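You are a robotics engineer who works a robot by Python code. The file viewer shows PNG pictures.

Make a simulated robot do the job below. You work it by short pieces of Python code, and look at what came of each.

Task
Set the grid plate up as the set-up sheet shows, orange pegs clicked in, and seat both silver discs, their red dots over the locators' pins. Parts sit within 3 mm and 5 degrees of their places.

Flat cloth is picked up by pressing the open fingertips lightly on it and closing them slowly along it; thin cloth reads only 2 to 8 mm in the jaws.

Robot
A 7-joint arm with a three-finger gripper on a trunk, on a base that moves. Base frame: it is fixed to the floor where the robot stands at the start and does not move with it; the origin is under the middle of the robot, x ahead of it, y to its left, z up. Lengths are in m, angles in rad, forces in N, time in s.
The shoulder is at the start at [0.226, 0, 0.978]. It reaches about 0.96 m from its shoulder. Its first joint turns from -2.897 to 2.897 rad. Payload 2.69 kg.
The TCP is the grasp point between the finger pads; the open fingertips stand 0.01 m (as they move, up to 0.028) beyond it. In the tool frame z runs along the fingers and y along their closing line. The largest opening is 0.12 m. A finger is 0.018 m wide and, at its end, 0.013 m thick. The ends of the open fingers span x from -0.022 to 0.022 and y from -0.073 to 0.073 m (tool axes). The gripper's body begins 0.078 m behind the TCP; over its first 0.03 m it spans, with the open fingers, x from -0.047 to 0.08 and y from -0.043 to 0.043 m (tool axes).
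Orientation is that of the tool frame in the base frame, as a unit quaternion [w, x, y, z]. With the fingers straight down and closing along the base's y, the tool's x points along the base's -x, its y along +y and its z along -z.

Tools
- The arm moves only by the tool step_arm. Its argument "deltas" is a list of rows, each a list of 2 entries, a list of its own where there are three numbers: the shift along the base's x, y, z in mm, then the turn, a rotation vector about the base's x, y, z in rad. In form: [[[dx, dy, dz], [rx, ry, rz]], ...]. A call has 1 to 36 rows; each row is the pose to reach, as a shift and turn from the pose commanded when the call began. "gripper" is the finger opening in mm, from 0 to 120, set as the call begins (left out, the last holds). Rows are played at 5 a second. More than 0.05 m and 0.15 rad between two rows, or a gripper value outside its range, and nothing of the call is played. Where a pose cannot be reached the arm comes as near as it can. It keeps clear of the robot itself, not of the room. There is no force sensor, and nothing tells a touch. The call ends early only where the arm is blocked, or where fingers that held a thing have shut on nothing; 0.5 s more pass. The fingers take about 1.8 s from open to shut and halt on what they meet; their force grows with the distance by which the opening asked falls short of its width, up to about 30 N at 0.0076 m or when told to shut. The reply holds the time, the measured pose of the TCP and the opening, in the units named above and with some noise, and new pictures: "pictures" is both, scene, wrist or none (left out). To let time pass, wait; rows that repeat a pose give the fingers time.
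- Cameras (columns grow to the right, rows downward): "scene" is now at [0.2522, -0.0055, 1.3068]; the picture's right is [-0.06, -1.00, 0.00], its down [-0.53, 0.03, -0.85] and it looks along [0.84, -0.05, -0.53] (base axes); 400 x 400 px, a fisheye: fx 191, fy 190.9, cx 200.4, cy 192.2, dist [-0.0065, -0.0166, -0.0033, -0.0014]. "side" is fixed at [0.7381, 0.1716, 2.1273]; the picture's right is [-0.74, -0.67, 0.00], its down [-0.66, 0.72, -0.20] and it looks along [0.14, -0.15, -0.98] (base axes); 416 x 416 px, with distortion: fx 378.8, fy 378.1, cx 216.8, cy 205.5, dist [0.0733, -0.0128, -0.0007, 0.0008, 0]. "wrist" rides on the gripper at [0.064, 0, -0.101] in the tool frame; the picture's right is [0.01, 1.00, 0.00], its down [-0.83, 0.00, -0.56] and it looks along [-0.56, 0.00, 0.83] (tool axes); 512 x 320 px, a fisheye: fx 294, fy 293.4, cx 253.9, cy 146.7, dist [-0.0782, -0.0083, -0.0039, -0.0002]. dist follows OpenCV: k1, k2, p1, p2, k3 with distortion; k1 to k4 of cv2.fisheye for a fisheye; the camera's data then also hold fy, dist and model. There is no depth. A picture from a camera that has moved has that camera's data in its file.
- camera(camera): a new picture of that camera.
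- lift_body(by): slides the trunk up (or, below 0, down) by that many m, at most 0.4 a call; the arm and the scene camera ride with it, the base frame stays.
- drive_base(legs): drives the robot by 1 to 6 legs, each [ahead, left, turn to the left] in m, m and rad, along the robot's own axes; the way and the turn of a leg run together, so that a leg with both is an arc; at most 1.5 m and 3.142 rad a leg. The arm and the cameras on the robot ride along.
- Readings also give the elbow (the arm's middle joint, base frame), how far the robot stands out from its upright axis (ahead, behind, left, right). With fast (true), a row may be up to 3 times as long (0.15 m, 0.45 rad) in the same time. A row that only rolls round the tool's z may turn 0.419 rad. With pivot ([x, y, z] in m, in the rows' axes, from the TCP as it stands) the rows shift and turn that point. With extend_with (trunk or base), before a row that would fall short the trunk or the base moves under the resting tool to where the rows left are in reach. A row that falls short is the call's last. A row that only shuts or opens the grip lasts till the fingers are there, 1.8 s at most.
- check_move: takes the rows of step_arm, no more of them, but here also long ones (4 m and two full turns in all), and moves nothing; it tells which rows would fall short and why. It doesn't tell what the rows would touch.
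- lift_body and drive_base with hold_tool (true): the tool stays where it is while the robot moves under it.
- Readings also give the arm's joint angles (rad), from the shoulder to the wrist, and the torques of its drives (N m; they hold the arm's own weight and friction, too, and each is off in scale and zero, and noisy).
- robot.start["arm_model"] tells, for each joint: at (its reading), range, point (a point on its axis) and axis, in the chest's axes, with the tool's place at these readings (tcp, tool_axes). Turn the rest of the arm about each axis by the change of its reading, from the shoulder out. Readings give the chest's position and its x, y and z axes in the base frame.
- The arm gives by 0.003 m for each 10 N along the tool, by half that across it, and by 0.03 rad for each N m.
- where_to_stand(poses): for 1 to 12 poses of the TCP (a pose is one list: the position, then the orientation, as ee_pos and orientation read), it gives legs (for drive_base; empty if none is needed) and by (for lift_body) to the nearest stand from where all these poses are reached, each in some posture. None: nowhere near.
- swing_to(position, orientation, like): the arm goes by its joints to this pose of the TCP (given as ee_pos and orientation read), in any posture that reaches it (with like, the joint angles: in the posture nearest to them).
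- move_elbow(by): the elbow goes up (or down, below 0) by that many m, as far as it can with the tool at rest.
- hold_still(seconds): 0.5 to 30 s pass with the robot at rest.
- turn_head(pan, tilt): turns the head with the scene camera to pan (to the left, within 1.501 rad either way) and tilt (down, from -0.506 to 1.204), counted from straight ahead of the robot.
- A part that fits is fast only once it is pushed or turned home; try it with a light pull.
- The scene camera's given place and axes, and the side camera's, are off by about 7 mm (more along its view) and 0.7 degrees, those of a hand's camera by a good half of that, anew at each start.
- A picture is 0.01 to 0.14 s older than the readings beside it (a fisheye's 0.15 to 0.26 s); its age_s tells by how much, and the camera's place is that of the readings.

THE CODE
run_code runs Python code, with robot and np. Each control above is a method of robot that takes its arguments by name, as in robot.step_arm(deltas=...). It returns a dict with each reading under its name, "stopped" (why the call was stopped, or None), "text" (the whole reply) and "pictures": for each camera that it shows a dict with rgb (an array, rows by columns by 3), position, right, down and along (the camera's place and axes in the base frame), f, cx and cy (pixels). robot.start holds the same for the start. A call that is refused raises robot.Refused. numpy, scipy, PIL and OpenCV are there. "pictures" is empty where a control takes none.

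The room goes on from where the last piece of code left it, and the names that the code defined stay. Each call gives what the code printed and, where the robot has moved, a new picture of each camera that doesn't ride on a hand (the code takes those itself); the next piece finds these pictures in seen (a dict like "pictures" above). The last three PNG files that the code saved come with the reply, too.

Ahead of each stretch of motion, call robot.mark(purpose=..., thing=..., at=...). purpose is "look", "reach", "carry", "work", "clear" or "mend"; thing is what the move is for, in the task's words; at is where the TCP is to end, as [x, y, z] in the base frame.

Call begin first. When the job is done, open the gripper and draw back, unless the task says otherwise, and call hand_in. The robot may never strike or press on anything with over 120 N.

Request:
begin()

```text
The code runs in /workdir/runs/start0.
time_s: 0.0
ee_pos: [0.4856, 0.1175, 1.0803]
orientation: [0.0, 0.0, 1.0, 0.0]
opening: 0.1202
joint angles: [0.74, 1.965, -0.771, 2.026, -0.791, 2.011, -1.504]
joint torques: [0.42, 10.82, 6.66, -5.79, -0.04, 0.08, 0.0]
elbow: [0.4816, -0.201, 1.1397]
trunk travel left (down, up): [-0.555, 0.058]
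robot x, y, heading: [0.001, 0.004, -0.001]
stands out: [0.56, 0.306, 0.306, 0.306]
chest position: [0.1252, 0.0003, 0.979]
chest axes: [[1.0, 0.0, 0.0], [0.0, 1.0, 0.0], [0.0, 0.0, 1.0]]
head pan, tilt: [-0.058, 0.564]
at 0 s; pictures: scene, side
```

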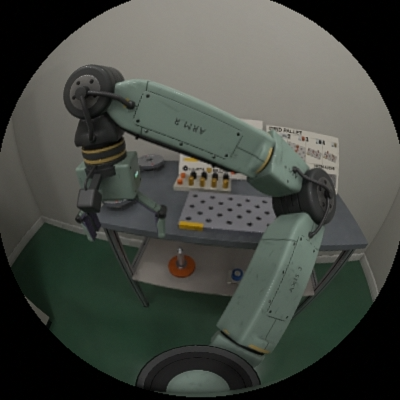

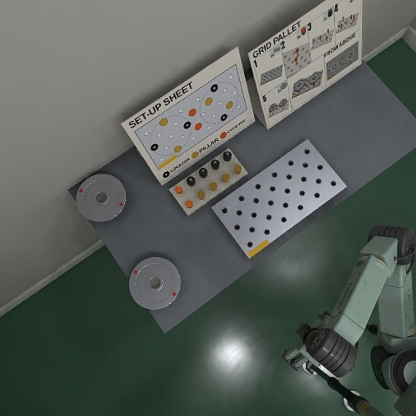

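```python
from PIL import Image
import cv2
s=robot.start
print(s.keys())
print(s['text'])
print(s['arm_model'])
for k,p in s['pictures'].items():
    print(k,{a:b for a,b in p.items() if a!='rgb'})
def save(rgb,name,box=None,sc=3):
    im=Image.fromarray(np.asarray(rgb).astype(np.uint8))
    if box: im=im.crop(box)
    im=im.resize((int(im.width*sc),int(im.height*sc)),Image.BICUBIC); im.save(name)
save(s['pictures']['side']['rgb'],'a.png',(110,0,380,200),5)
save(s['pictures']['side']['rgb'],'b.png',(50,110,370,340),4)
w=robot.camera(camera='wrist')
print({a:b for a,b in w['pictures']['wrist'].items() if a!='rgb'})
save(w['pictures']['wrist']['rgb'],'c.png',None,2)
```

```text
dict_keys(['stopped', 'text', 'time_s', 'ee_pos', 'orientation', 'opening', 'joint angles', 'joint torques', 'elbow', 'trunk travel left (down, up)', 'robot x, y, heading', 'stands out', 'chest position', 'chest axes', 'head pan, tilt', 'pictures', 'arm_model'])
time_s: 0.0
ee_pos: [0.4856, 0.1175, 1.0803]
orientation: [0.0, 0.0, 1.0, 0.0]
opening: 0.1202
joint angles: [0.74, 1.965, -0.771, 2.026, -0.791, 2.011, -1.504]
joint torques: [0.42, 10.82, 6.66, -5.79, -0.04, 0.08, 0.0]
elbow: [0.4816, -0.201, 1.1397]
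trunk travel left (down, up): [-0.555, 0.058]
robot x, y, heading: [0.001, 0.004, -0.001]
stands out: [0.56, 0.306, 0.306, 0.306]
chest position: [0.1252, 0.0003, 0.979]
chest axes: [[1.0, 0.0, 0.0], [0.0, 1.0, 0.0], [0.0, 0.0, 1.0]]
head pan, tilt: [-0.058, 0.564]
{'at': [0.74019, 1.96559, -0.77074, 2.02615, -0.79098, 2.00992, -1.50482], 'range': [[-2.86234, 2.86234], [-1.15192, 2.16421], [-2.56563, 2.56563], [0.03491, 2.56563], [-2.86234, 2.86234], [-2.00713, 2.00713], [-3.00197, 3.00197]], 'point': [[0.1, 0.0, 0.1], [0.1, 0.0, 0.0], [0.1736, -0.0672, 0.0415], [0.3547, -0.1994, 0.1618], [0.3735, -0.1043, 0.2333], [0.3586, 0.1168, 0.3375], [0.3587, 0.1168, 0.2675]], 'axis': [[0.0, 0.0, -1.0], [-0.6745, -0.7383, 0.0], [0.6815, -0.6226, 0.3847], [-0.6817, -0.3489, 0.6431], [-0.0606, 0.9029, 0.4255], [-0.9978, -0.0667, -0.0005], [0.0005, 0.0005, -1.0]], 'slides': [False, False, False, False, False, False, False], 'tcp': [0.3588, 0.1169, 0.1021], 'tool_axes': [[-1.0, -0.0008, -0.0005], [-0.0008, 1.0, 0.0005], [0.0005, 0.0005, -1.0]]}
scene {'position': array([ 0.2522, -0.0055,  1.3068]), 'right': array([-0.057 , -0.9984,  0.    ]), 'down': array([-0.5328,  0.0304, -0.8457]), 'along': array([ 0.8443, -0.0482, -0.5337]), 'f': 191.0, 'cx': 200.4, 'cy': 192.2, 'fy': 190.9, 'dist': array([-0.0065, -0.0166, -0.0033, -0.0014]), 'model': 'fisheye', 'age_s': 0.218}
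wrist {'position': array([0.4202, 0.1161, 1.1811]), 'right': array([-6.3e-03,  1.0e+00, -6.0e-04]), 'down': array([0.8305, 0.0056, 0.5569]), 'along': array([ 0.5569,  0.003 , -0.8306]), 'f': 294.0, 'cx': 253.9, 'cy': 146.7, 'fy': 293.4, 'dist': array([-0.0782, -0.0083, -0.0039, -0.0002]), 'model': 'fisheye', 'age_s': 0.209}
side {'position': array([0.7381, 0.1716, 2.1273]), 'right': array([-0.7389, -0.6738,  0.    ]), 'down': array([-0.6595,  0.7232, -0.205 ]), 'along': array([ 0.1382, -0.1515, -0.9788]), 'f': 378.8, 'cx': 216.8, 'cy': 205.5, 'fy': 378.1, 'dist': array([ 0.0733, -0.0128, -0.0007,  0.0008,  0.    ]), 'model': 'radial', 'age_s': 0.037}
{'position': array([0.4202, 0.1161, 1.1811]), 'right': array([-6.3e-03,  1.0e+00, -6.0e-04]), 'down': array([0.8305, 0.0056, 0.5569]), 'along': array([ 0.5569,  0.003 , -0.8306]), 'f': 294.0, 'cx': 253.9, 'cy': 146.7, 'fy': 293.4, 'dist': array([-0.0782, -0.0083, -0.0039, -0.0002]), 'model': 'fisheye', 'age_s': 0.209}
at 0 s; pictures: a.png, b.png, c.png
```

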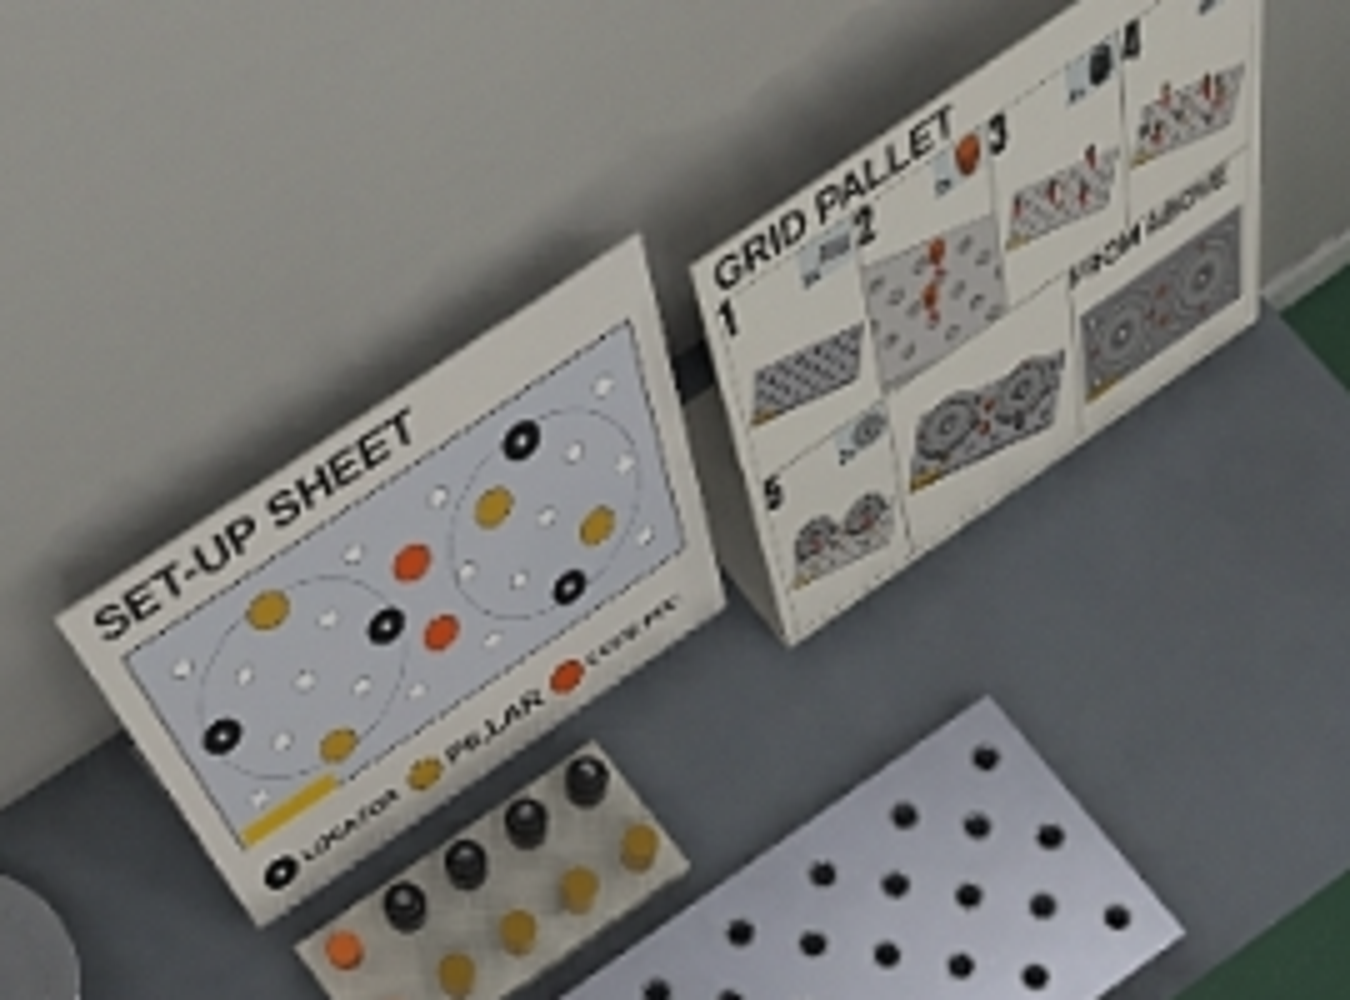

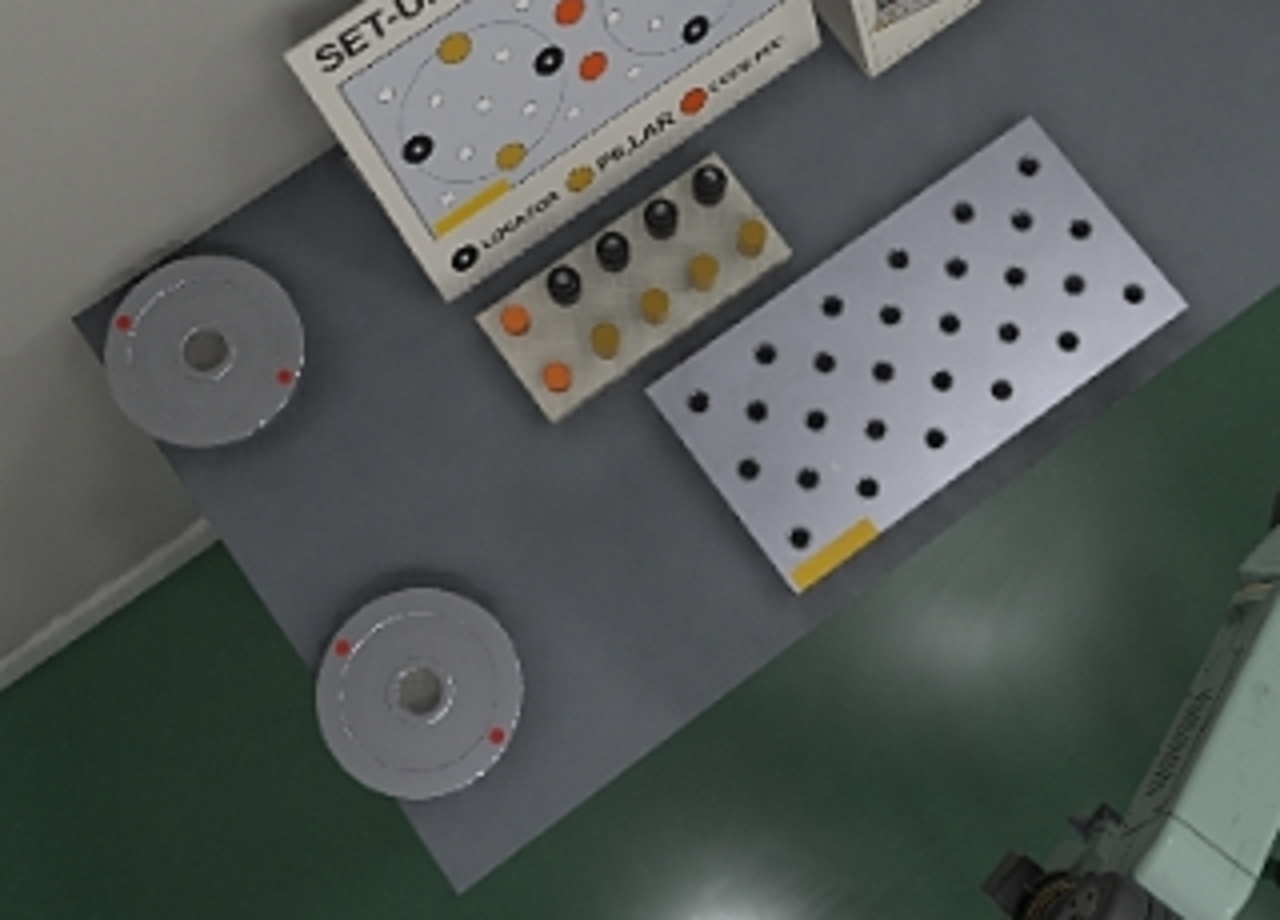

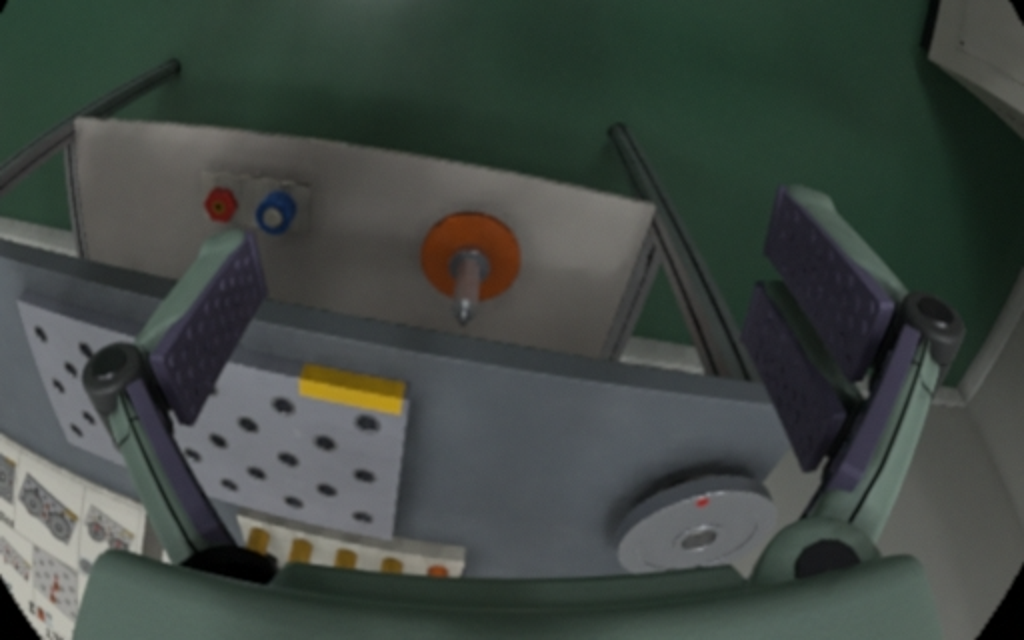

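```python
def avg(cam,n=8):
    ps=[robot.camera(camera=cam)['pictures'][cam] for _ in range(n)]
    p=dict(ps[-1]); p['rgb']=np.mean([q['rgb'].astype(float) for q in ps],axis=0)
    for k in ('position','right','down','along'): p[k]=np.mean([q[k] for q in ps],axis=0)
    return p
def Rm(p): 
    R=np.array([p['right'],p['down'],p['along']]).T
    u,_,vt=np.linalg.svd(R); return u@vt
def Km(p): return np.array([[p['f'],0,p['cx']],[0,p['fy'],p['cy']],[0,0,1.]])
def ray(p,uv):
    uv=np.array(uv,float).reshape(-1,1,2)
    if p['model']=='fisheye': n=cv2.fisheye.undistortPoints(uv,Km(p),np.array(p['dist'],float))
    else: n=cv2.undistortPoints(uv,Km(p),np.array(p['dist'],float))
    n=n.reshape(-1,2); d=np.c_[n,np.ones(len(n))]@Rm(p).T
    return d/np.linalg.norm(d,axis=1,keepdims=True)
def proj(p,X):
    X=np.array(X,float).reshape(-1,3); c=(X-p['position'])@Rm(p)
    if p['model']=='fisheye':
        r=np.hypot(c[:,0],c[:,1]); th=np.arctan2(r,c[:,2]); k=p['dist']
        td=th*(1+k[0]*th**2+k[1]*th**4+k[2]*th**6+k[3]*th**8); s=td/np.maximum(r,1e-12)
        return np.c_[p['f']*c[:,0]*s+p['cx'],p['fy']*c[:,1]*s+p['cy']]
    return cv2.projectPoints(c,np.zeros(3),np.zeros(3),Km(p),np.array(p['dist'],float))[0].reshape(-1,2)
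def onz(p,uv,z):
    d=ray(p,uv); t=(z-p['position'][2])/d[:,2]; return p['position']+d*t[:,None]
def tri(obs):
    A=np.zeros((3,3));b=np.zeros(3)
    for p,uv in obs:
        d=ray(p,uv)[0]; M=np.eye(3)-np.outer(d,d); A+=M;b+=M@p['position']
    X=np.linalg.solve(A,b); return X,[np.round(proj(p,X)[0]-uv,1) for p,uv in obs]
S0=avg('side',16); C0=avg('scene',10); W0=avg('wrist',10)
save(S0['rgb'],'a.png',(235,0,375,135),8)
save(C0['rgb'],'b.png',(90,110,370,300),5)
save(S0['rgb'],'c.png',(155,130,355,270),7)
print(robot.camera(camera='side')['text'])
```

```text
taken
at 0 s; pictures: a.png, b.png, c.png
```

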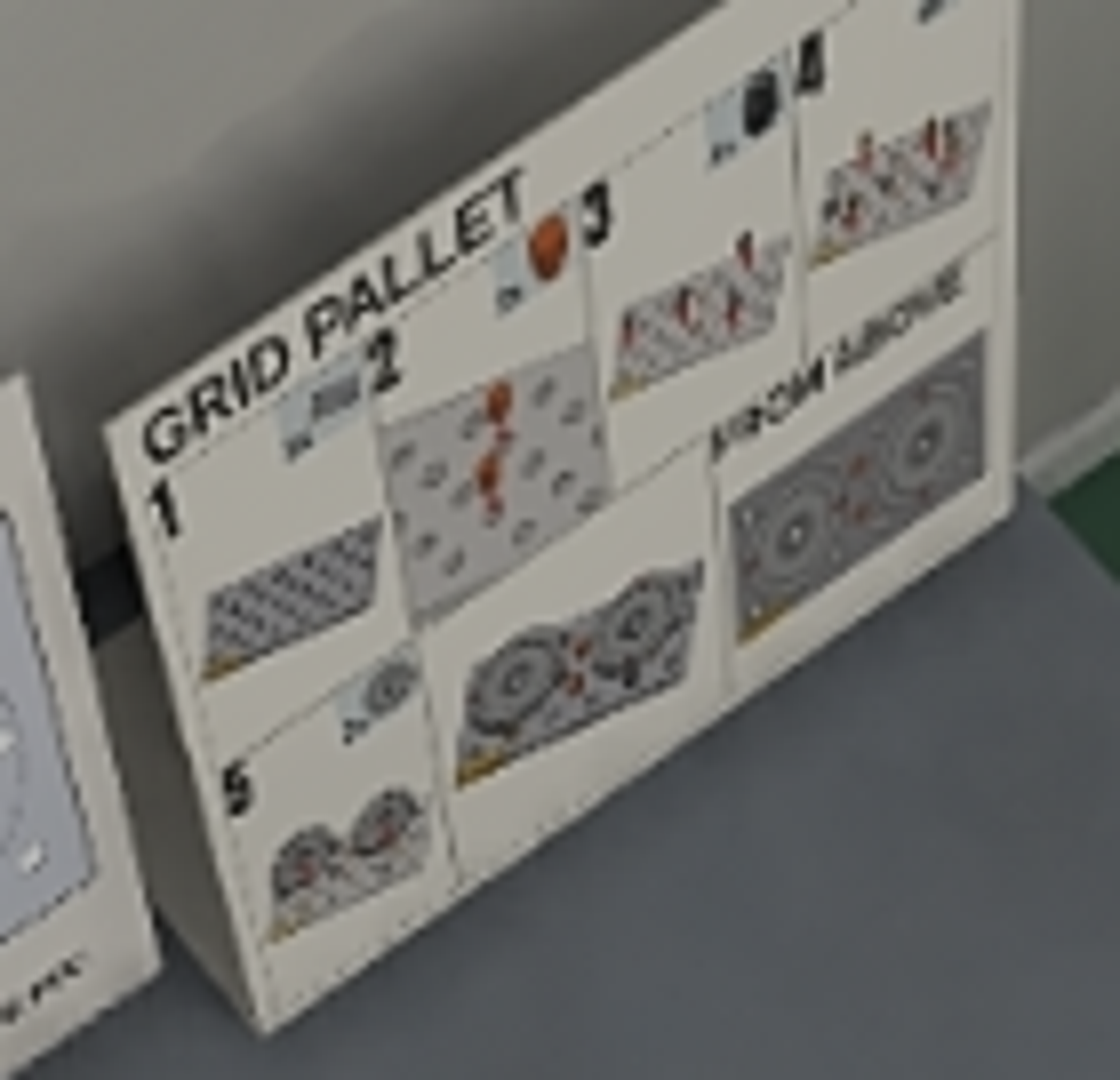

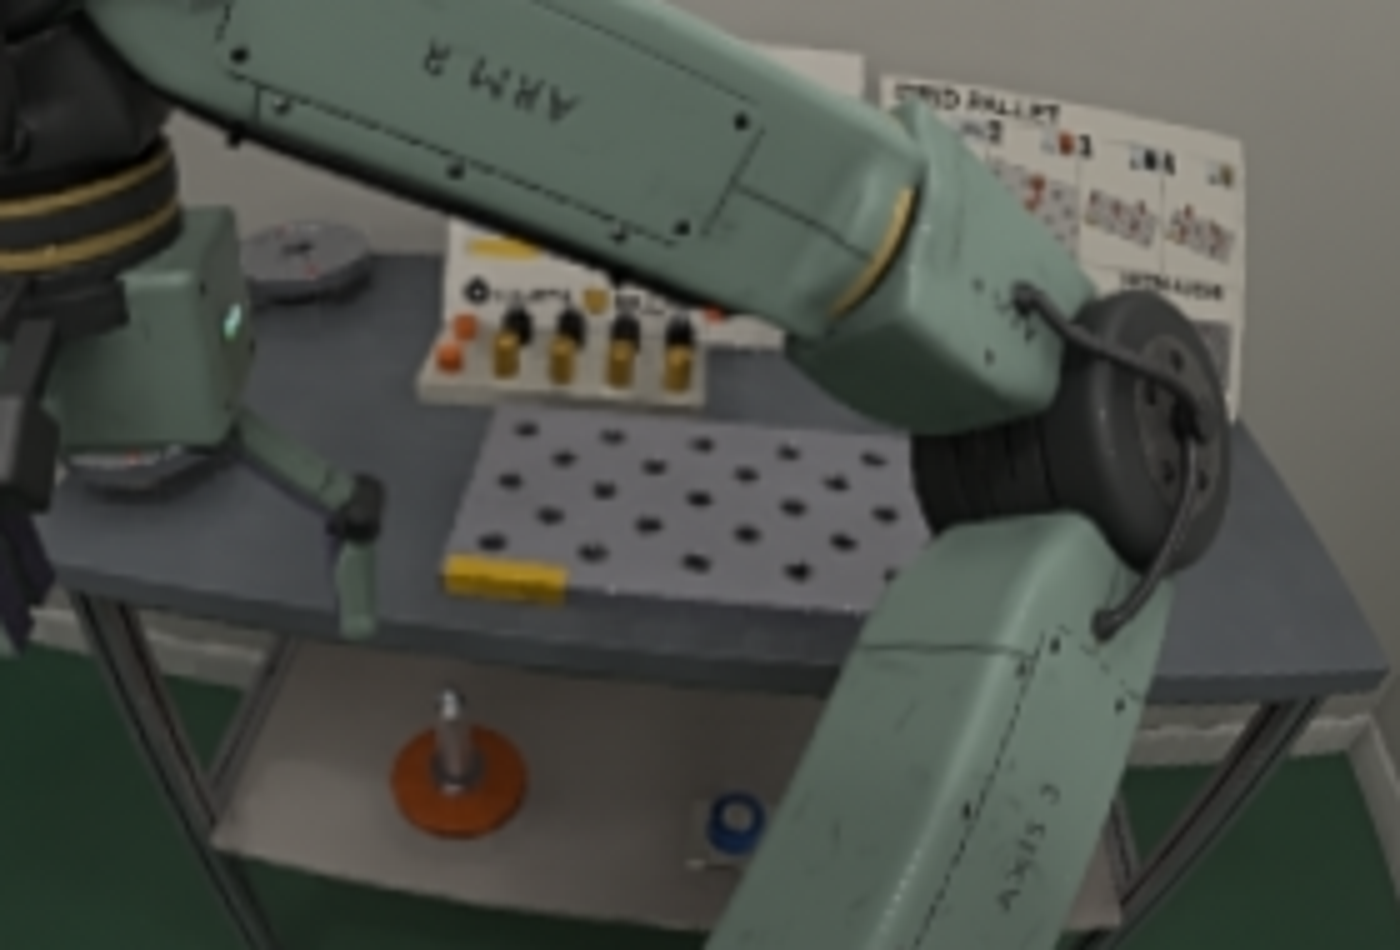

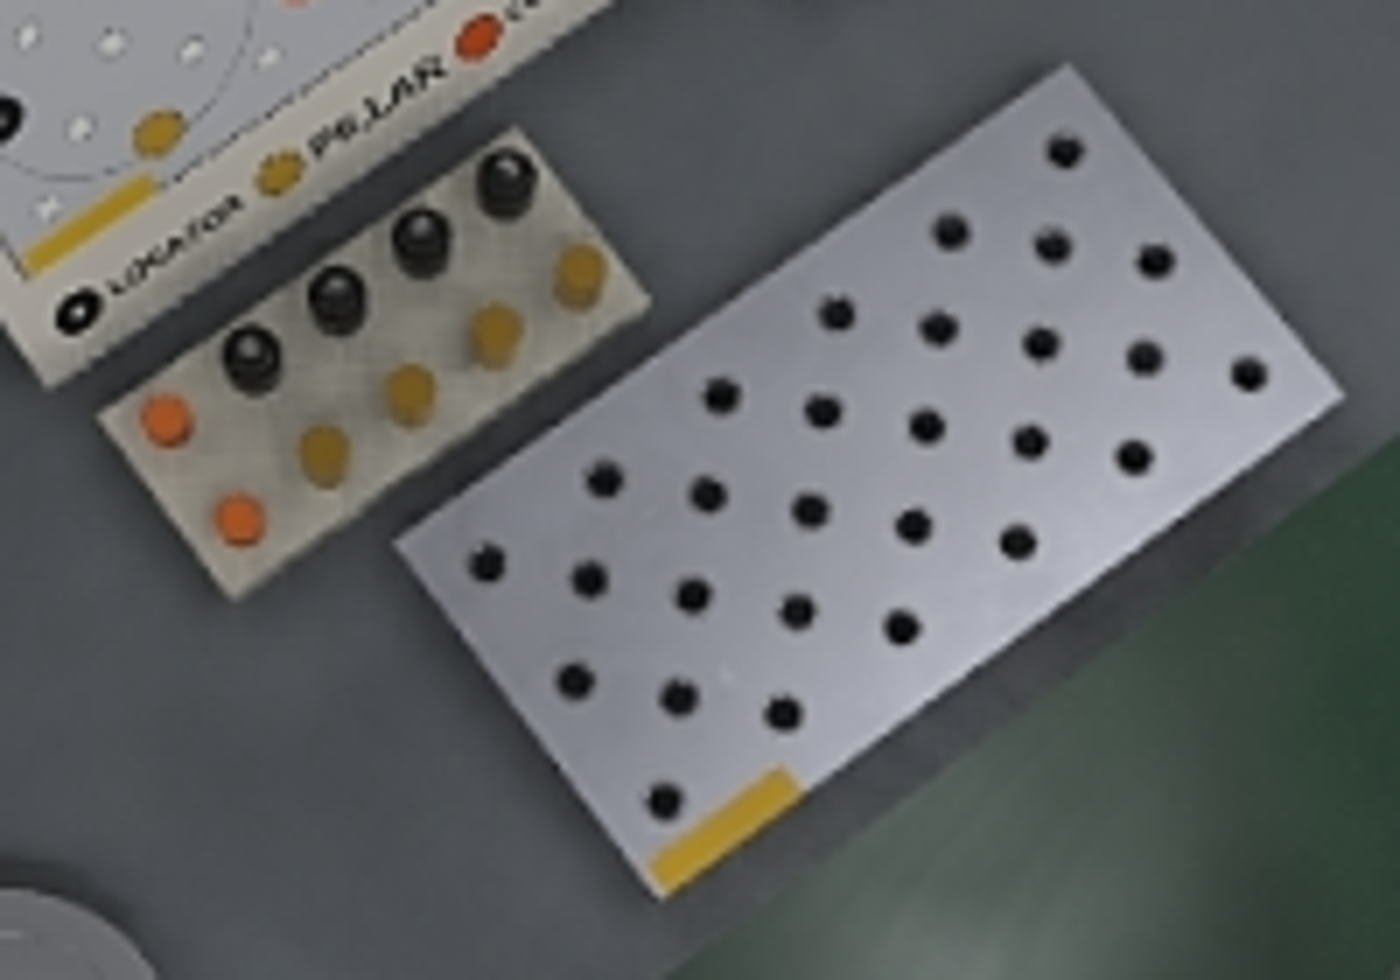

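```python
from scipy import ndimage as ndi
from scipy.optimize import least_squares
from scipy.spatial.transform import Rotation as Rot
def cz(x,y,box,sc): return np.array([box[0]+(x+.5)/sc-.5,box[1]+(y+.5)/sc-.5])
def dark(p,uv,r=4):
    g=p['rgb'].astype(float).mean(2); uv=np.array(uv,float)
    yy,xx=np.mgrid[:g.shape[0],:g.shape[1]]
    for _ in range(4):
        d=np.hypot(xx-uv[0],yy-uv[1]); bg=np.median(g[(d>r)&(d<r+1.5)])
        w=np.clip(bg*.93-g,0,None)*(d<=r); uv=np.array([(w*xx).sum(),(w*yy).sum()])/w.sum()
    return uv
IJ=[(i,j) for j in range(5) for i in range(11) if (i+j)%2==0]
b=(155,130)
H=cv2.getPerspectiveTransform(np.float32([(0,0),(10,0),(10,4),(0,4)]),np.float32([cz(664,801,b,7),cz(1248,374,b,7),cz(1065,151,b,7),cz(487,564,b,7)]))
hs={ij:dark(S0,cv2.perspectiveTransform(np.float32([[ij]]),H)[0,0]) for ij in IJ}
b=(90,110)
hc={(0,0):(491,542),(2,0):(593,553),(4,0):(697,563),(6,0):(797,571),(1,1):(550,516),(3,1):(649,525),(5,1):(747,534),(7,1):(843,542),(0,2):(511,481),(2,2):(604,490),(4,2):(699,498),(6,2):(793,507),(8,2):(884,514),(0,4):(526,429),(2,4):(612,437),(4,4):(701,444),(6,4):(788,453),(8,4):(874,460)}
hc={k:dark(C0,cz(*v,b,5),3.3) for k,v in hc.items()}
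hw={(0,0):(367,423),(2,0):(284,406),(1,1):(324,443),(3,1):(248,424),(0,2):(364,476),(2,2):(288,459),(0,4):(362,517),(2,4):(293,502)}
hw={k:dark(W0,cz(*v,(0,0),2),7) for k,v in hw.items()}
for k in hc: print(k,np.round(tri([(S0,hs[k]),(C0,hc[k])])[0],4),tri([(S0,hs[k]),(C0,hc[k])])[1], tri([(S0,hs[k]),(W0,hw[k])]) if k in hw else '')
b=(110,0)
src=np.float32([cz(124,657,b,5),cz(630,320,b,5),cz(684,548,b,5),cz(247,849,b,5)])
Hs=cv2.getPerspectiveTransform(src,np.float32([(100,150),(1300,150),(1300,750),(100,750)]))
Image.fromarray(cv2.warpPerspective(S0['rgb'].astype(np.uint8),Hs,(1400,950),flags=cv2.INTER_CUBIC)).save('a.png')
b=(235,0)
src=np.float32([cz(103,425,b,8),cz(1025,-205,b,8),cz(1015,510,b,8),cz(265,1035,b,8)])
Hs=cv2.getPerspectiveTransform(src,np.float32([(20,20),(1380,20),(1380,930),(20,930)]))
Image.fromarray(cv2.warpPerspective(S0['rgb'].astype(np.uint8),Hs,(1400,950),flags=cv2.INTER_CUBIC)).save('b.png')
```

```text
(0, 0) [0.7469 0.006  0.893 ] [array([-0.4,  0.5]), array([ 0.6, -0.1])] (array([0.74793533, 0.00444657, 0.87394426]), [array([-0.8,  0.6]), array([-2. , -0.2])])
(2, 0) [ 0.733  -0.0614  0.8926] [array([-0.6,  0.7]), array([ 0.9, -0.2])] (array([ 0.73428981, -0.06491441,  0.8729921 ]), [array([-1. ,  0.5]), array([-2.1, -0.4])])
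(4, 0) [ 0.7192 -0.1296  0.8917] [array([-0.7,  0.8]), array([ 1. , -0.2])] 
(6, 0) [ 0.7057 -0.198   0.8902] [array([-0.9,  0.8]), array([ 1.1, -0.2])] 
(1, 1) [ 0.774  -0.0346  0.8932] [array([-0.4,  0.6]), array([ 0.7, -0.2])] (array([ 0.77569488, -0.03706668,  0.87362529]), [array([-0.9,  0.6]), array([-2. , -0.3])])
(3, 1) [ 0.7601 -0.1029  0.8924] [array([-0.6,  0.7]), array([ 0.8, -0.2])] (array([ 0.76195426, -0.1070197 ,  0.87220122]), [array([-1. ,  0.5]), array([-2. , -0.5])])
(5, 1) [ 0.7467 -0.1708  0.8909] [array([-0.8,  0.8]), array([ 1. , -0.2])] 
(7, 1) [ 0.733  -0.2389  0.8899] [array([-1.1,  0.9]), array([ 1.3, -0.2])] 
(0, 2) [ 0.8152 -0.0078  0.8938] [array([-0.4,  0.6]), array([ 0.6, -0.1])] (array([ 0.81738543, -0.01009797,  0.87335634]), [array([-0.7,  0.5]), array([-1.7, -0.2])])
(2, 2) [ 0.8016 -0.0757  0.8927] [array([-0.5,  0.6]), array([ 0.7, -0.2])] (array([ 0.80378474, -0.07938358,  0.87234714]), [array([-0.9,  0.5]), array([-1.8, -0.3])])
(4, 2) [ 0.7877 -0.1438  0.8921] [array([-0.7,  0.7]), array([ 0.9, -0.2])] 
(6, 2) [ 0.774  -0.2122  0.8906] [array([-0.9,  0.8]), array([ 1. , -0.2])] 
(8, 2) [ 0.7604 -0.2805  0.8899] [array([-1. ,  0.7]), array([ 1.1, -0.2])] 
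(0, 4) [ 0.8833 -0.0217  0.894 ] [array([-0.4,  0.5]), array([ 0.6, -0.1])] (array([ 0.88660876, -0.02452111,  0.87244814]), [array([-0.7,  0.5]), array([-1.5, -0.1])])
(2, 4) [ 0.8696 -0.0894  0.8933] [array([-0.6,  0.6]), array([ 0.7, -0.2])] (array([ 0.87285932, -0.09395998,  0.87168286]), [array([-0.8,  0.4]), array([-1.5, -0.2])])
(4, 4) [ 0.856  -0.1585  0.8923] [array([-0.5,  0.5]), array([ 0.6, -0.1])] 
(6, 4) [ 0.8422 -0.226   0.8911] [array([-0.8,  0.7]), array([ 0.9, -0.2])] 
(8, 4) [ 0.8288 -0.294   0.8907] [array([-1. ,  0.8]), array([ 1. , -0.2])]
at 0 s; pictures: a.png, b.png
```

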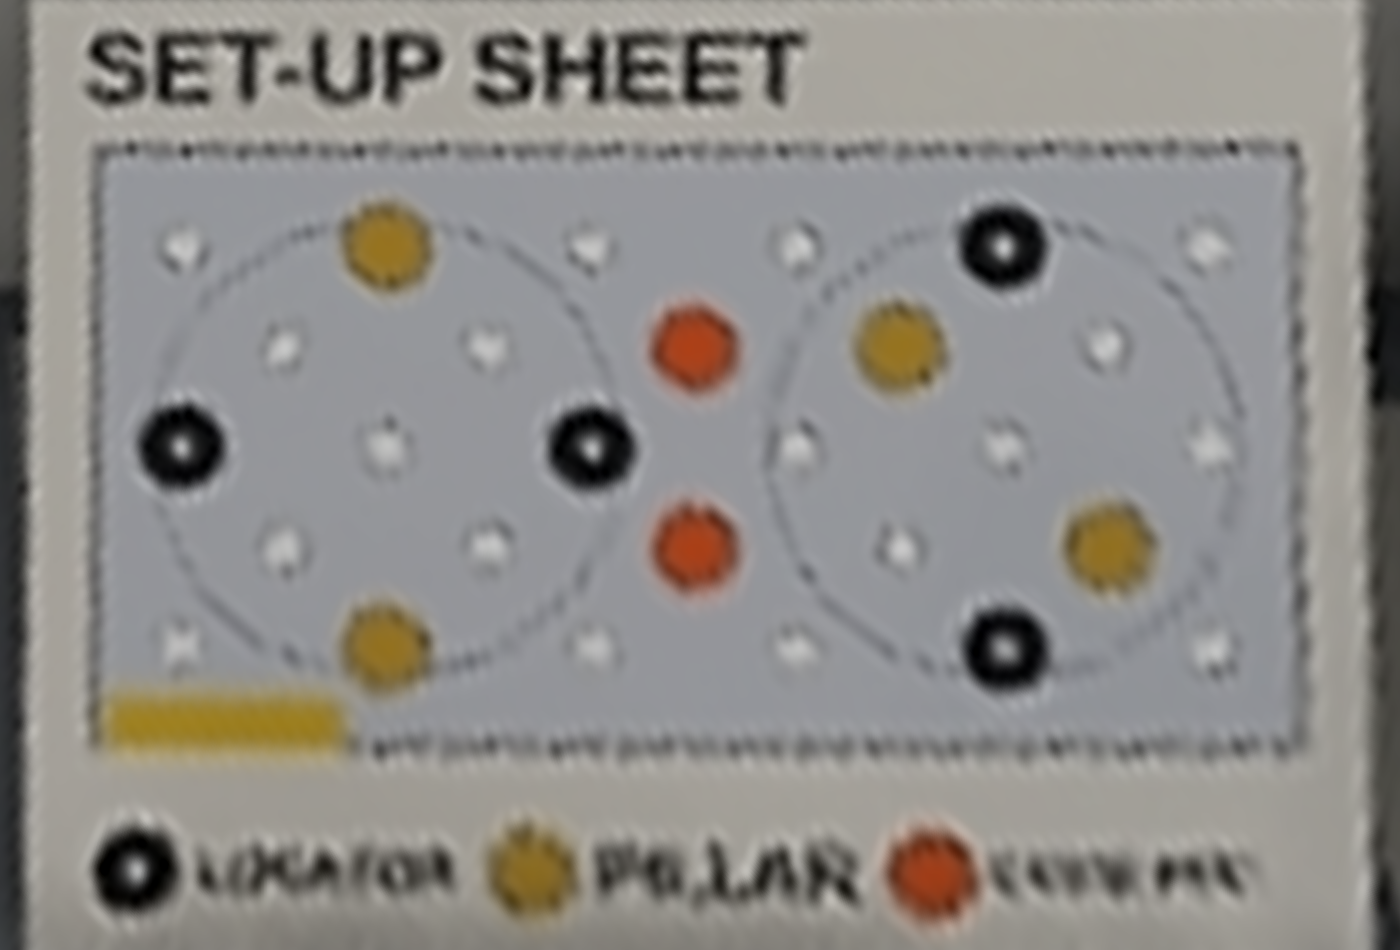

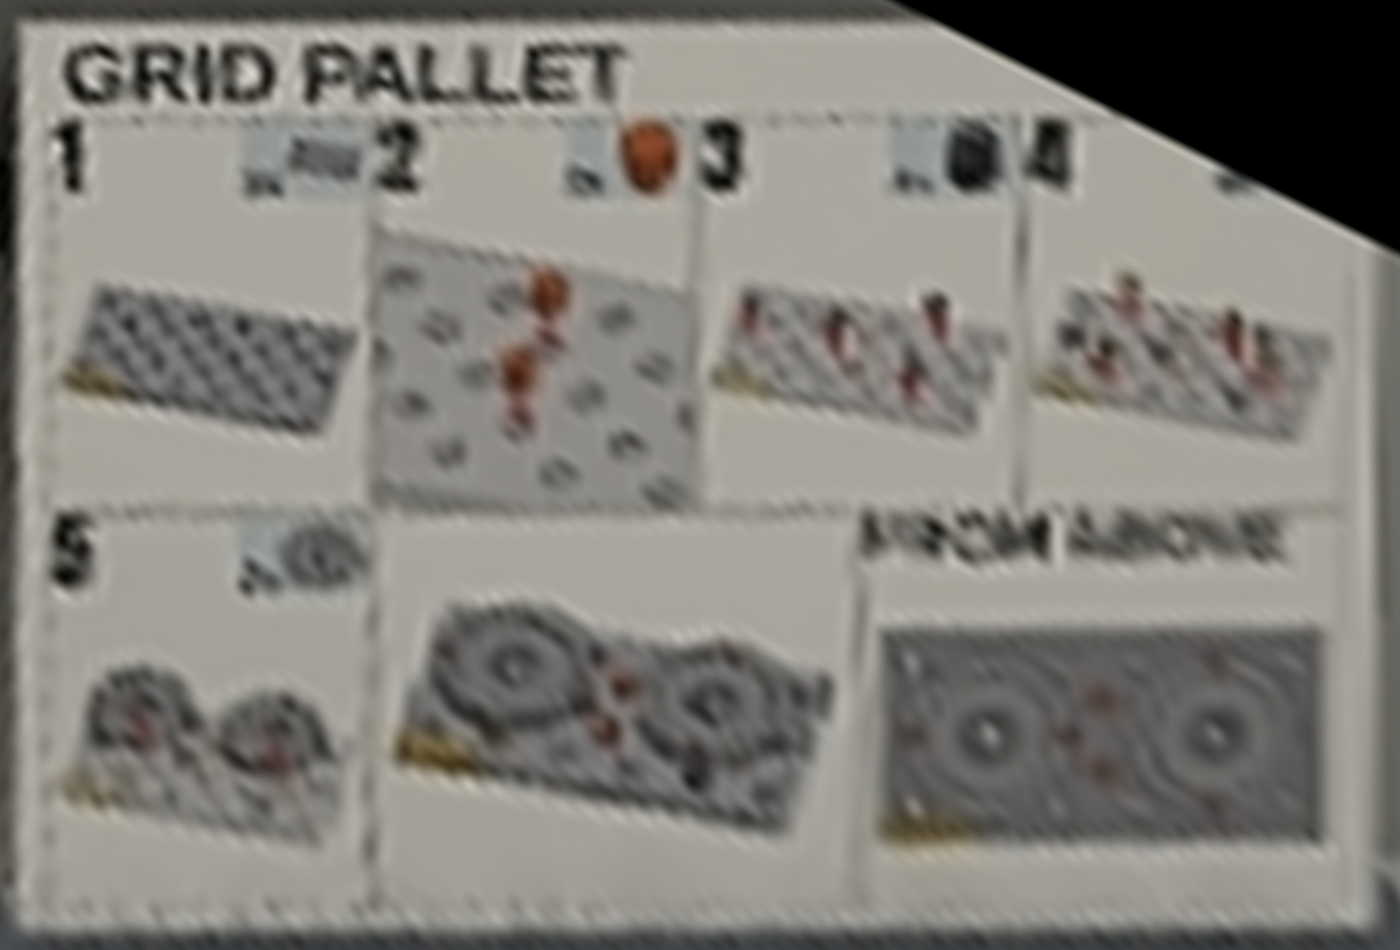

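```python
def adj(p,v):
    q=dict(p); R=Rm(p)@Rot.from_rotvec(v[3:6]).as_matrix()
    q['position']=p['position']+Rm(p)@v[:3]; q['right'],q['down'],q['along']=R.T; return q
def grid(g,ij):
    ij=np.array(ij,float).reshape(-1,2); x,y,z,a,s=g
    ej=np.array([np.cos(a),np.sin(a),0]); ei=np.array([np.sin(a),-np.cos(a),0])
    return np.array([x,y,z])+s*((ij[:,:1]-5)*ei+(ij[:,1:]-2)*ej)
def res(v):
    g=v[:5]; r=[]
    for k,(p,h,sg) in enumerate([(S0,hs,1),(C0,hc,1),(W0,hw,.55)]):
        e=v[5+6*k:11+6*k]; q=adj(p,e)
        r+=list(((proj(q,grid(g,list(h)))-np.array(list(h.values())))/.3).ravel())
        r+=list(e/np.array([.004,.004,.007,.007,.007,.007])/sg)
    return np.array(r)
o=least_squares(res,np.r_[.78,-.18,.885,-.2,.035,np.zeros(18)],x_scale=.01)
print(np.round(o.x[:5],4),np.round(o.x[5:].reshape(3,6),4),o.cost)
G=o.x[:5]; S1=adj(S0,o.x[5:11]); C1=adj(C0,o.x[11:17]); W1=adj(W0,o.x[17:23])
bs=(155,130); bc=(90,110)
for n,a,c in [('or front',(239,519),(448,350)),('or back',(166,418),(465,322)),('p1',(323,448),(505,340)),('p4',(581,266),(678,352)),('rack FL',(234,600),(417,386)),('rack FR',(650,299),(705,397)),('plate FL',(661,900),(444,580)),('sheet BL',(48,390),(441,330))]:
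    print(n,tri([(S1,cz(*a,bs,7)),(C1,cz(*c,bc,5))]))
b2=(50,110)
print('disc1 c',tri([(S1,cz(420,690,b2,4)),(W1,cz(699,539,(0,0),2))]))
print('disc1 dot',tri([(S1,cz(497,736,b2,4)),(W1,cz(703,502,(0,0),2))]))
print('disc2 c',tri([(S1,cz(205,349,b2,4)),(C1,cz(298,247,bc,5))]))
print('disc2 dot',tri([(S1,cz(285,377,b2,4)),(C1,cz(311,270,bc,5))]))
print('sheet TR',tri([(S1,cz(640,233,(110,0),5)),(C1,cz(864,55,bc,5))]))
print('sheet2 TL',tri([(S1,cz(690,265,(110,0),5)),(C1,cz(882,75,bc,5))]))
print('table',onz(S1,[cz(460,892,b2,4),cz(73,319,b2,4),cz(1279,290,b2,4)],.865))
save(S0['rgb'],'a.png',(65,160,195,320),7)
save(W0['rgb'],'b.png',(290,215,410,305),9)
save(C0['rgb'],'c.png',(95,145,245,220),9)
```

```text
[ 0.7857 -0.1811  0.8728 -0.2062  0.0354] [[-0.0013  0.0001  0.0016 -0.     -0.0043  0.0046]
 [ 0.0004  0.0029 -0.0016 -0.0123  0.0032 -0.0052]
 [-0.0002  0.0007 -0.0016 -0.002  -0.0001 -0.0014]] 5.950518771529581
or front (array([0.99060404, 0.04350369, 0.89319338]), [array([-0.,  0.]), array([ 0., -0.])])
or back (array([1.05139968, 0.03010547, 0.88918285]), [array([-0.,  0.]), array([ 0., -0.])])
p1 (array([ 0.98191653, -0.00710706,  0.9064867 ]), [array([ 0., -0.]), array([-0.,  0.])])
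p4 (array([ 0.95059045, -0.15488703,  0.90864161]), [array([-0.1,  0.1]), array([ 0.1, -0. ])])
rack FL (array([0.97005843, 0.0716474 , 0.86909357]), [array([ 0., -0.]), array([-0.,  0.])])
rack FR (array([ 0.91904492, -0.17340664,  0.88208629]), [array([ 0.2, -0.2]), array([-0.2,  0. ])])
plate FL (array([0.72350014, 0.04013451, 0.8647132 ]), [array([ 0.2, -0.3]), array([-0.4,  0.1])])
sheet BL (array([1.1147524 , 0.05609941, 0.84824042]), [array([-0.3,  0.5]), array([ 0.4, -0.1])])
disc1 c (array([0.89530406, 0.30267472, 0.90048074]), [array([-0.1,  0.3]), array([-0.5,  0.1])])
disc1 dot (array([0.82569434, 0.2870782 , 0.90281071]), [array([-0.1,  0.2]), array([-0.4,  0.1])])
disc2 c (array([1.21935054, 0.22092642, 0.90275049]), [array([ 0.1, -0.2]), array([-0.1,  0. ])])
disc2 dot (array([1.15371499, 0.1941851 , 0.90325212]), [array([ 0., -0.]), array([-0.,  0.])])
sheet TR (array([ 1.15444368, -0.36808856,  1.13341335]), [array([-0.,  0.]), array([ 0., -0.])])
sheet2 TL (array([ 1.12455806, -0.37836922,  1.1204977 ]), [array([-0.3,  0.2]), array([ 0.2, -0. ])])
table [[ 0.76798531  0.39557651  0.865     ]
 [ 1.33501685  0.27914539  0.865     ]
 [ 0.59132887 -0.42638875  0.865     ]]
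at 0 s; pictures: a.png, b.png, c.png
```

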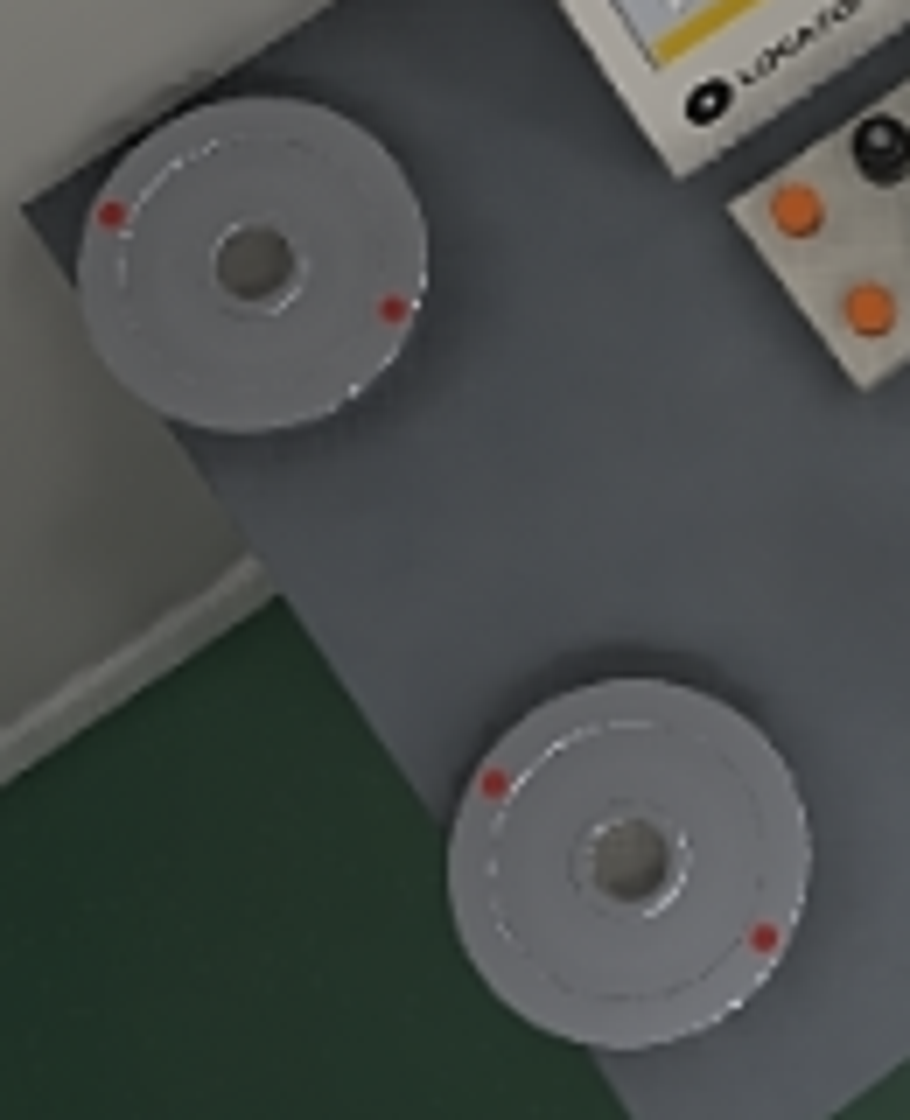

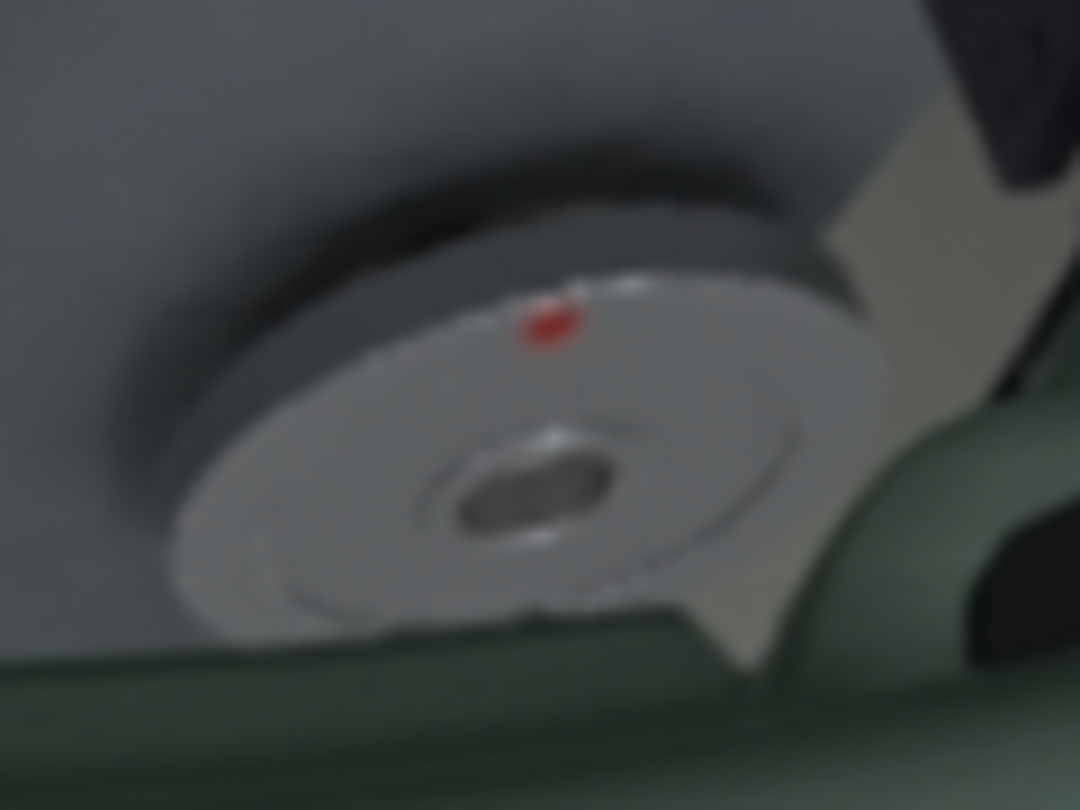

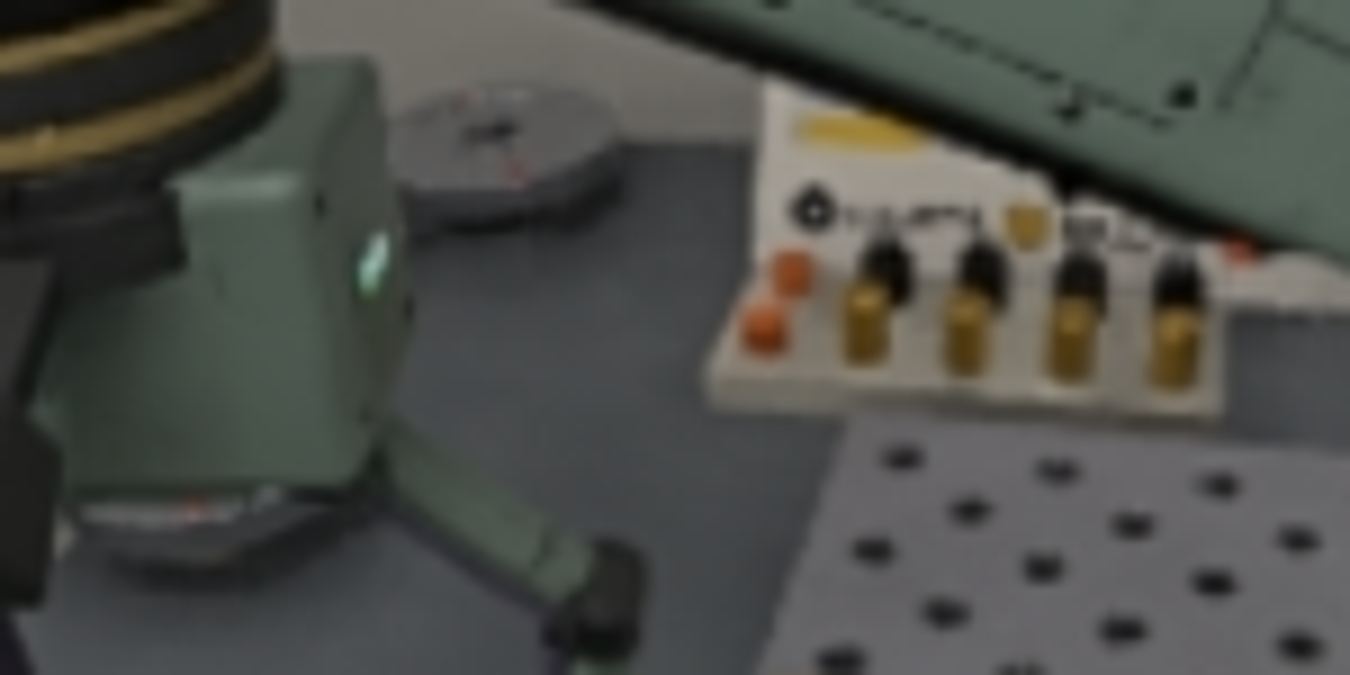

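```python
AM=robot.start['arm_model']
def fk(q):
    R=np.eye(3);t=np.zeros(3); pts=[]
    for k in range(7):
        a=np.array(AM['axis'][k]);a=a/np.linalg.norm(a);p=np.array(AM['point'][k]); pts.append(R@p+t)
        Rk=Rot.from_rotvec(a*(q[k]-AM['at'][k])).as_matrix(); t=R@(p-Rk@p)+t; R=R@Rk
    return R@np.array(AM['tcp'])+t, R@np.array(AM['tool_axes']).T, pts
R0=np.diag([-1.,1,-1])
def Ry(yaw): return Rot.from_rotvec([0,0,yaw]).as_matrix()@R0
def quat(R): x=Rot.from_matrix(R).as_quat(); return [x[3],x[0],x[1],x[2]]
def Rq(q): return Rot.from_quat([q[1],q[2],q[3],q[0]]).as_matrix()
rg=np.array(AM['range'])
def ik(P,R,q0):
    f=lambda q:np.r_[fk(q)[0]-P,.3*Rot.from_matrix(fk(q)[1]@R.T).as_rotvec(),1e-3*(q-q0)]
    o=least_squares(f,np.clip(q0,rg[:,0]+1e-3,rg[:,1]-1e-3),bounds=(rg[:,0],rg[:,1])); return o.x,np.linalg.norm(o.fun[:6])
A=G[3]; ej=np.array([np.cos(A),np.sin(A),0]); el=np.array([-np.sin(A),np.cos(A),0])
base=.29*ej+.18*el; Rb=Rot.from_rotvec([0,0,A]).as_matrix(); chest=base+Rb@[.125,0,.979]
T={'or':([.99,.043,.905],A),'orb':([1.051,.03,.905],A),'l4':([1.01,-.168,.96],A)}
for ij in [(5,1),(0,2),(2,0),(8,0),(9,1)]: T[ij]=(grid(G,ij)[0]+[0,0,.04],A); T[ij+('h',)]=(grid(G,ij)[0]+[0,0,.12],A)
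for yaw in (0,.4,.8,1.2,1.57): T['d2',yaw]=(np.array([1.219,.221,.92])+.05*Ry(yaw)[:,1],yaw)
for k,(P,yaw) in T.items():
    q,e=ik(Rb.T@(np.array(P)-chest),Rb.T@Ry(yaw),np.array(AM['at'])); print(k,np.round(q,2),round(e,4),np.round(fk(q)[2][3],2))
print(robot.where_to_stand(poses=[list(map(float,list(P)+quat(Ry(y)))) for k,(P,y) in T.items() if k in ['or','orb','l4',(0,2),(2,0),(2,0,'h'),(8,0),(9,1),('d2',.8)]])['text'])
print(base)
```

```text
or [ 0.81  1.69 -1.23  1.89 -1.34  1.85 -2.  ] 0.0 [ 0.37 -0.23  0.06]
orb [ 0.72  1.72 -1.29  1.67 -1.39  1.83 -2.15] 0.0 [ 0.39 -0.21  0.06]
l4 [ 1.03  1.75 -1.19  1.53 -1.39  1.95 -2.58] 0.0 [ 0.31 -0.29  0.08]
(5, 1) [ 1.71  1.54 -1.01  2.28 -1.21  2.01 -2.5 ] 0.0 [ 0.08 -0.36  0.01]
(5, 1, 'h') [ 1.72  1.74 -0.91  2.14 -1.03  2.01 -2.54] 0.0 [ 0.08 -0.35  0.08]
(0, 2) [ 1.16  1.53 -0.98  2.37 -1.15  2.01 -1.85] 0.0 [ 0.27 -0.32  0.  ]
(0, 2, 'h') [ 1.16  1.73 -0.86  2.22 -0.97  2.01 -1.89] 0.0 [ 0.26 -0.31  0.08]
(2, 0) [ 1.52  1.51 -0.89  2.51 -1.02  2.01 -2.05] 0.0 [ 0.15 -0.36  0.  ]
(2, 0, 'h') [ 1.53  1.71 -0.75  2.34 -0.84  2.01 -2.09] 0.0 [ 0.14 -0.35  0.08]
(8, 0) [ 1.94  1.55 -1.07  2.13 -1.31  2.01 -2.9 ] 0.0 [-0.   -0.35  0.01]
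(8, 0, 'h') [ 1.94  1.75 -0.98  2.   -1.13  2.01 -2.93] 0.0 [ 0.   -0.34  0.08]
(9, 1) [ 1.85  1.56 -1.1   1.97 -1.39  2.01 -2.98] 0.0 [ 0.03 -0.35  0.01]
(9, 1, 'h') [ 1.85  1.76 -1.04  1.85 -1.22  2.01 -3.  ] 0.0031 [ 0.03 -0.35  0.08]
('d2', 0) [-0.39  1.81 -1.54  0.2  -1.55  1.81 -2.75] 0.0042 [0.41 0.17 0.09]
('d2', 0.4) [-0.19  1.81 -1.48  0.59 -1.51  1.82 -2.95] 0.0 [0.44 0.1  0.09]
('d2', 0.8) [ 0.04  1.74 -1.33  1.08 -1.57  1.82 -3.  ] 0.0413 [0.45 0.02 0.07]
('d2', 1.2) [ 0.18  1.72 -1.32  1.45 -1.57  1.78 -3.  ] 0.1169 [ 0.45 -0.03  0.06]
('d2', 1.57) [ 0.28  1.82 -1.43  1.72 -1.57  1.62 -3.  ] 0.1969 [ 0.44 -0.06  0.09]
legs: [[0.375, 0.15, 0.0]]
by: 0.0
[0.32071331 0.11680313 0.        ]
at 0 s; pictures: scene, side
```

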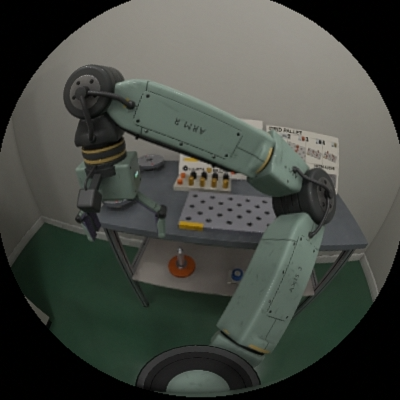

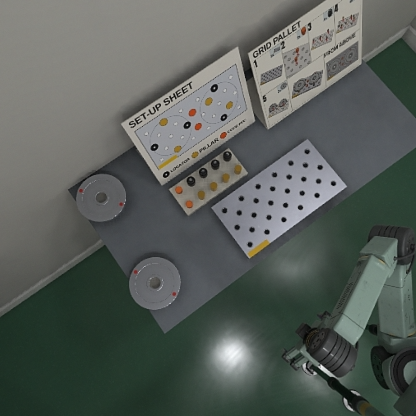

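```python
robot.mark(purpose='reach',thing='orange peg',at=[0.729,-0.012,1.08])
r=robot.drive_base(legs=[[0.232,0.0,-0.206]]); print(r['text'])
W2=avg('wrist',8); C2=avg('scene',8)
print({a:b for a,b in W2.items() if a!='rgb'})
save(W2['rgb'],'a.png',None,2.5); save(C2['rgb'],'b.png',None,3)
print(robot.camera(camera='wrist').keys())
```

```text
time_s: 2.0
ee_pos: [0.7306, -0.0067, 1.0791]
orientation: [0.0, 0.1, 0.995, 0.001]
opening: 0.1202
joint angles: [0.74, 1.965, -0.771, 2.026, -0.791, 2.011, -1.504]
joint torques: [0.44, 10.82, 6.22, -5.76, 0.03, 0.02, -0.01]
elbow: [0.664, -0.3164, 1.1377]
trunk travel left (down, up): [-0.555, 0.058]
robot x, y, heading: [0.2313, -0.0229, -0.201]
stands out: [0.561, 0.306, 0.306, 0.306]
chest position: [0.356, -0.0483, 0.9784]
chest axes: [[0.9798, -0.2, -0.0003], [0.2, 0.9798, 0.0001], [0.0003, -0.0002, 1.0]]
head pan, tilt: [-0.058, 0.564]
{'position': array([0.6655, 0.0064, 1.1813]), 'right': array([0.1946, 0.9809, 0.002 ]), 'down': array([ 0.8149, -0.1628,  0.5563]), 'along': array([ 0.5459, -0.1066, -0.831 ]), 'f': 294.0, 'cx': 253.9, 'cy': 146.7, 'fy': 293.4, 'dist': array([-0.0782, -0.0083, -0.0039, -0.0002]), 'model': 'fisheye', 'age_s': 0.236}
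dict_keys(['stopped', 'text', 'taken', 'pictures'])
at 2 s; pictures: scene, side, a.png, b.png
```

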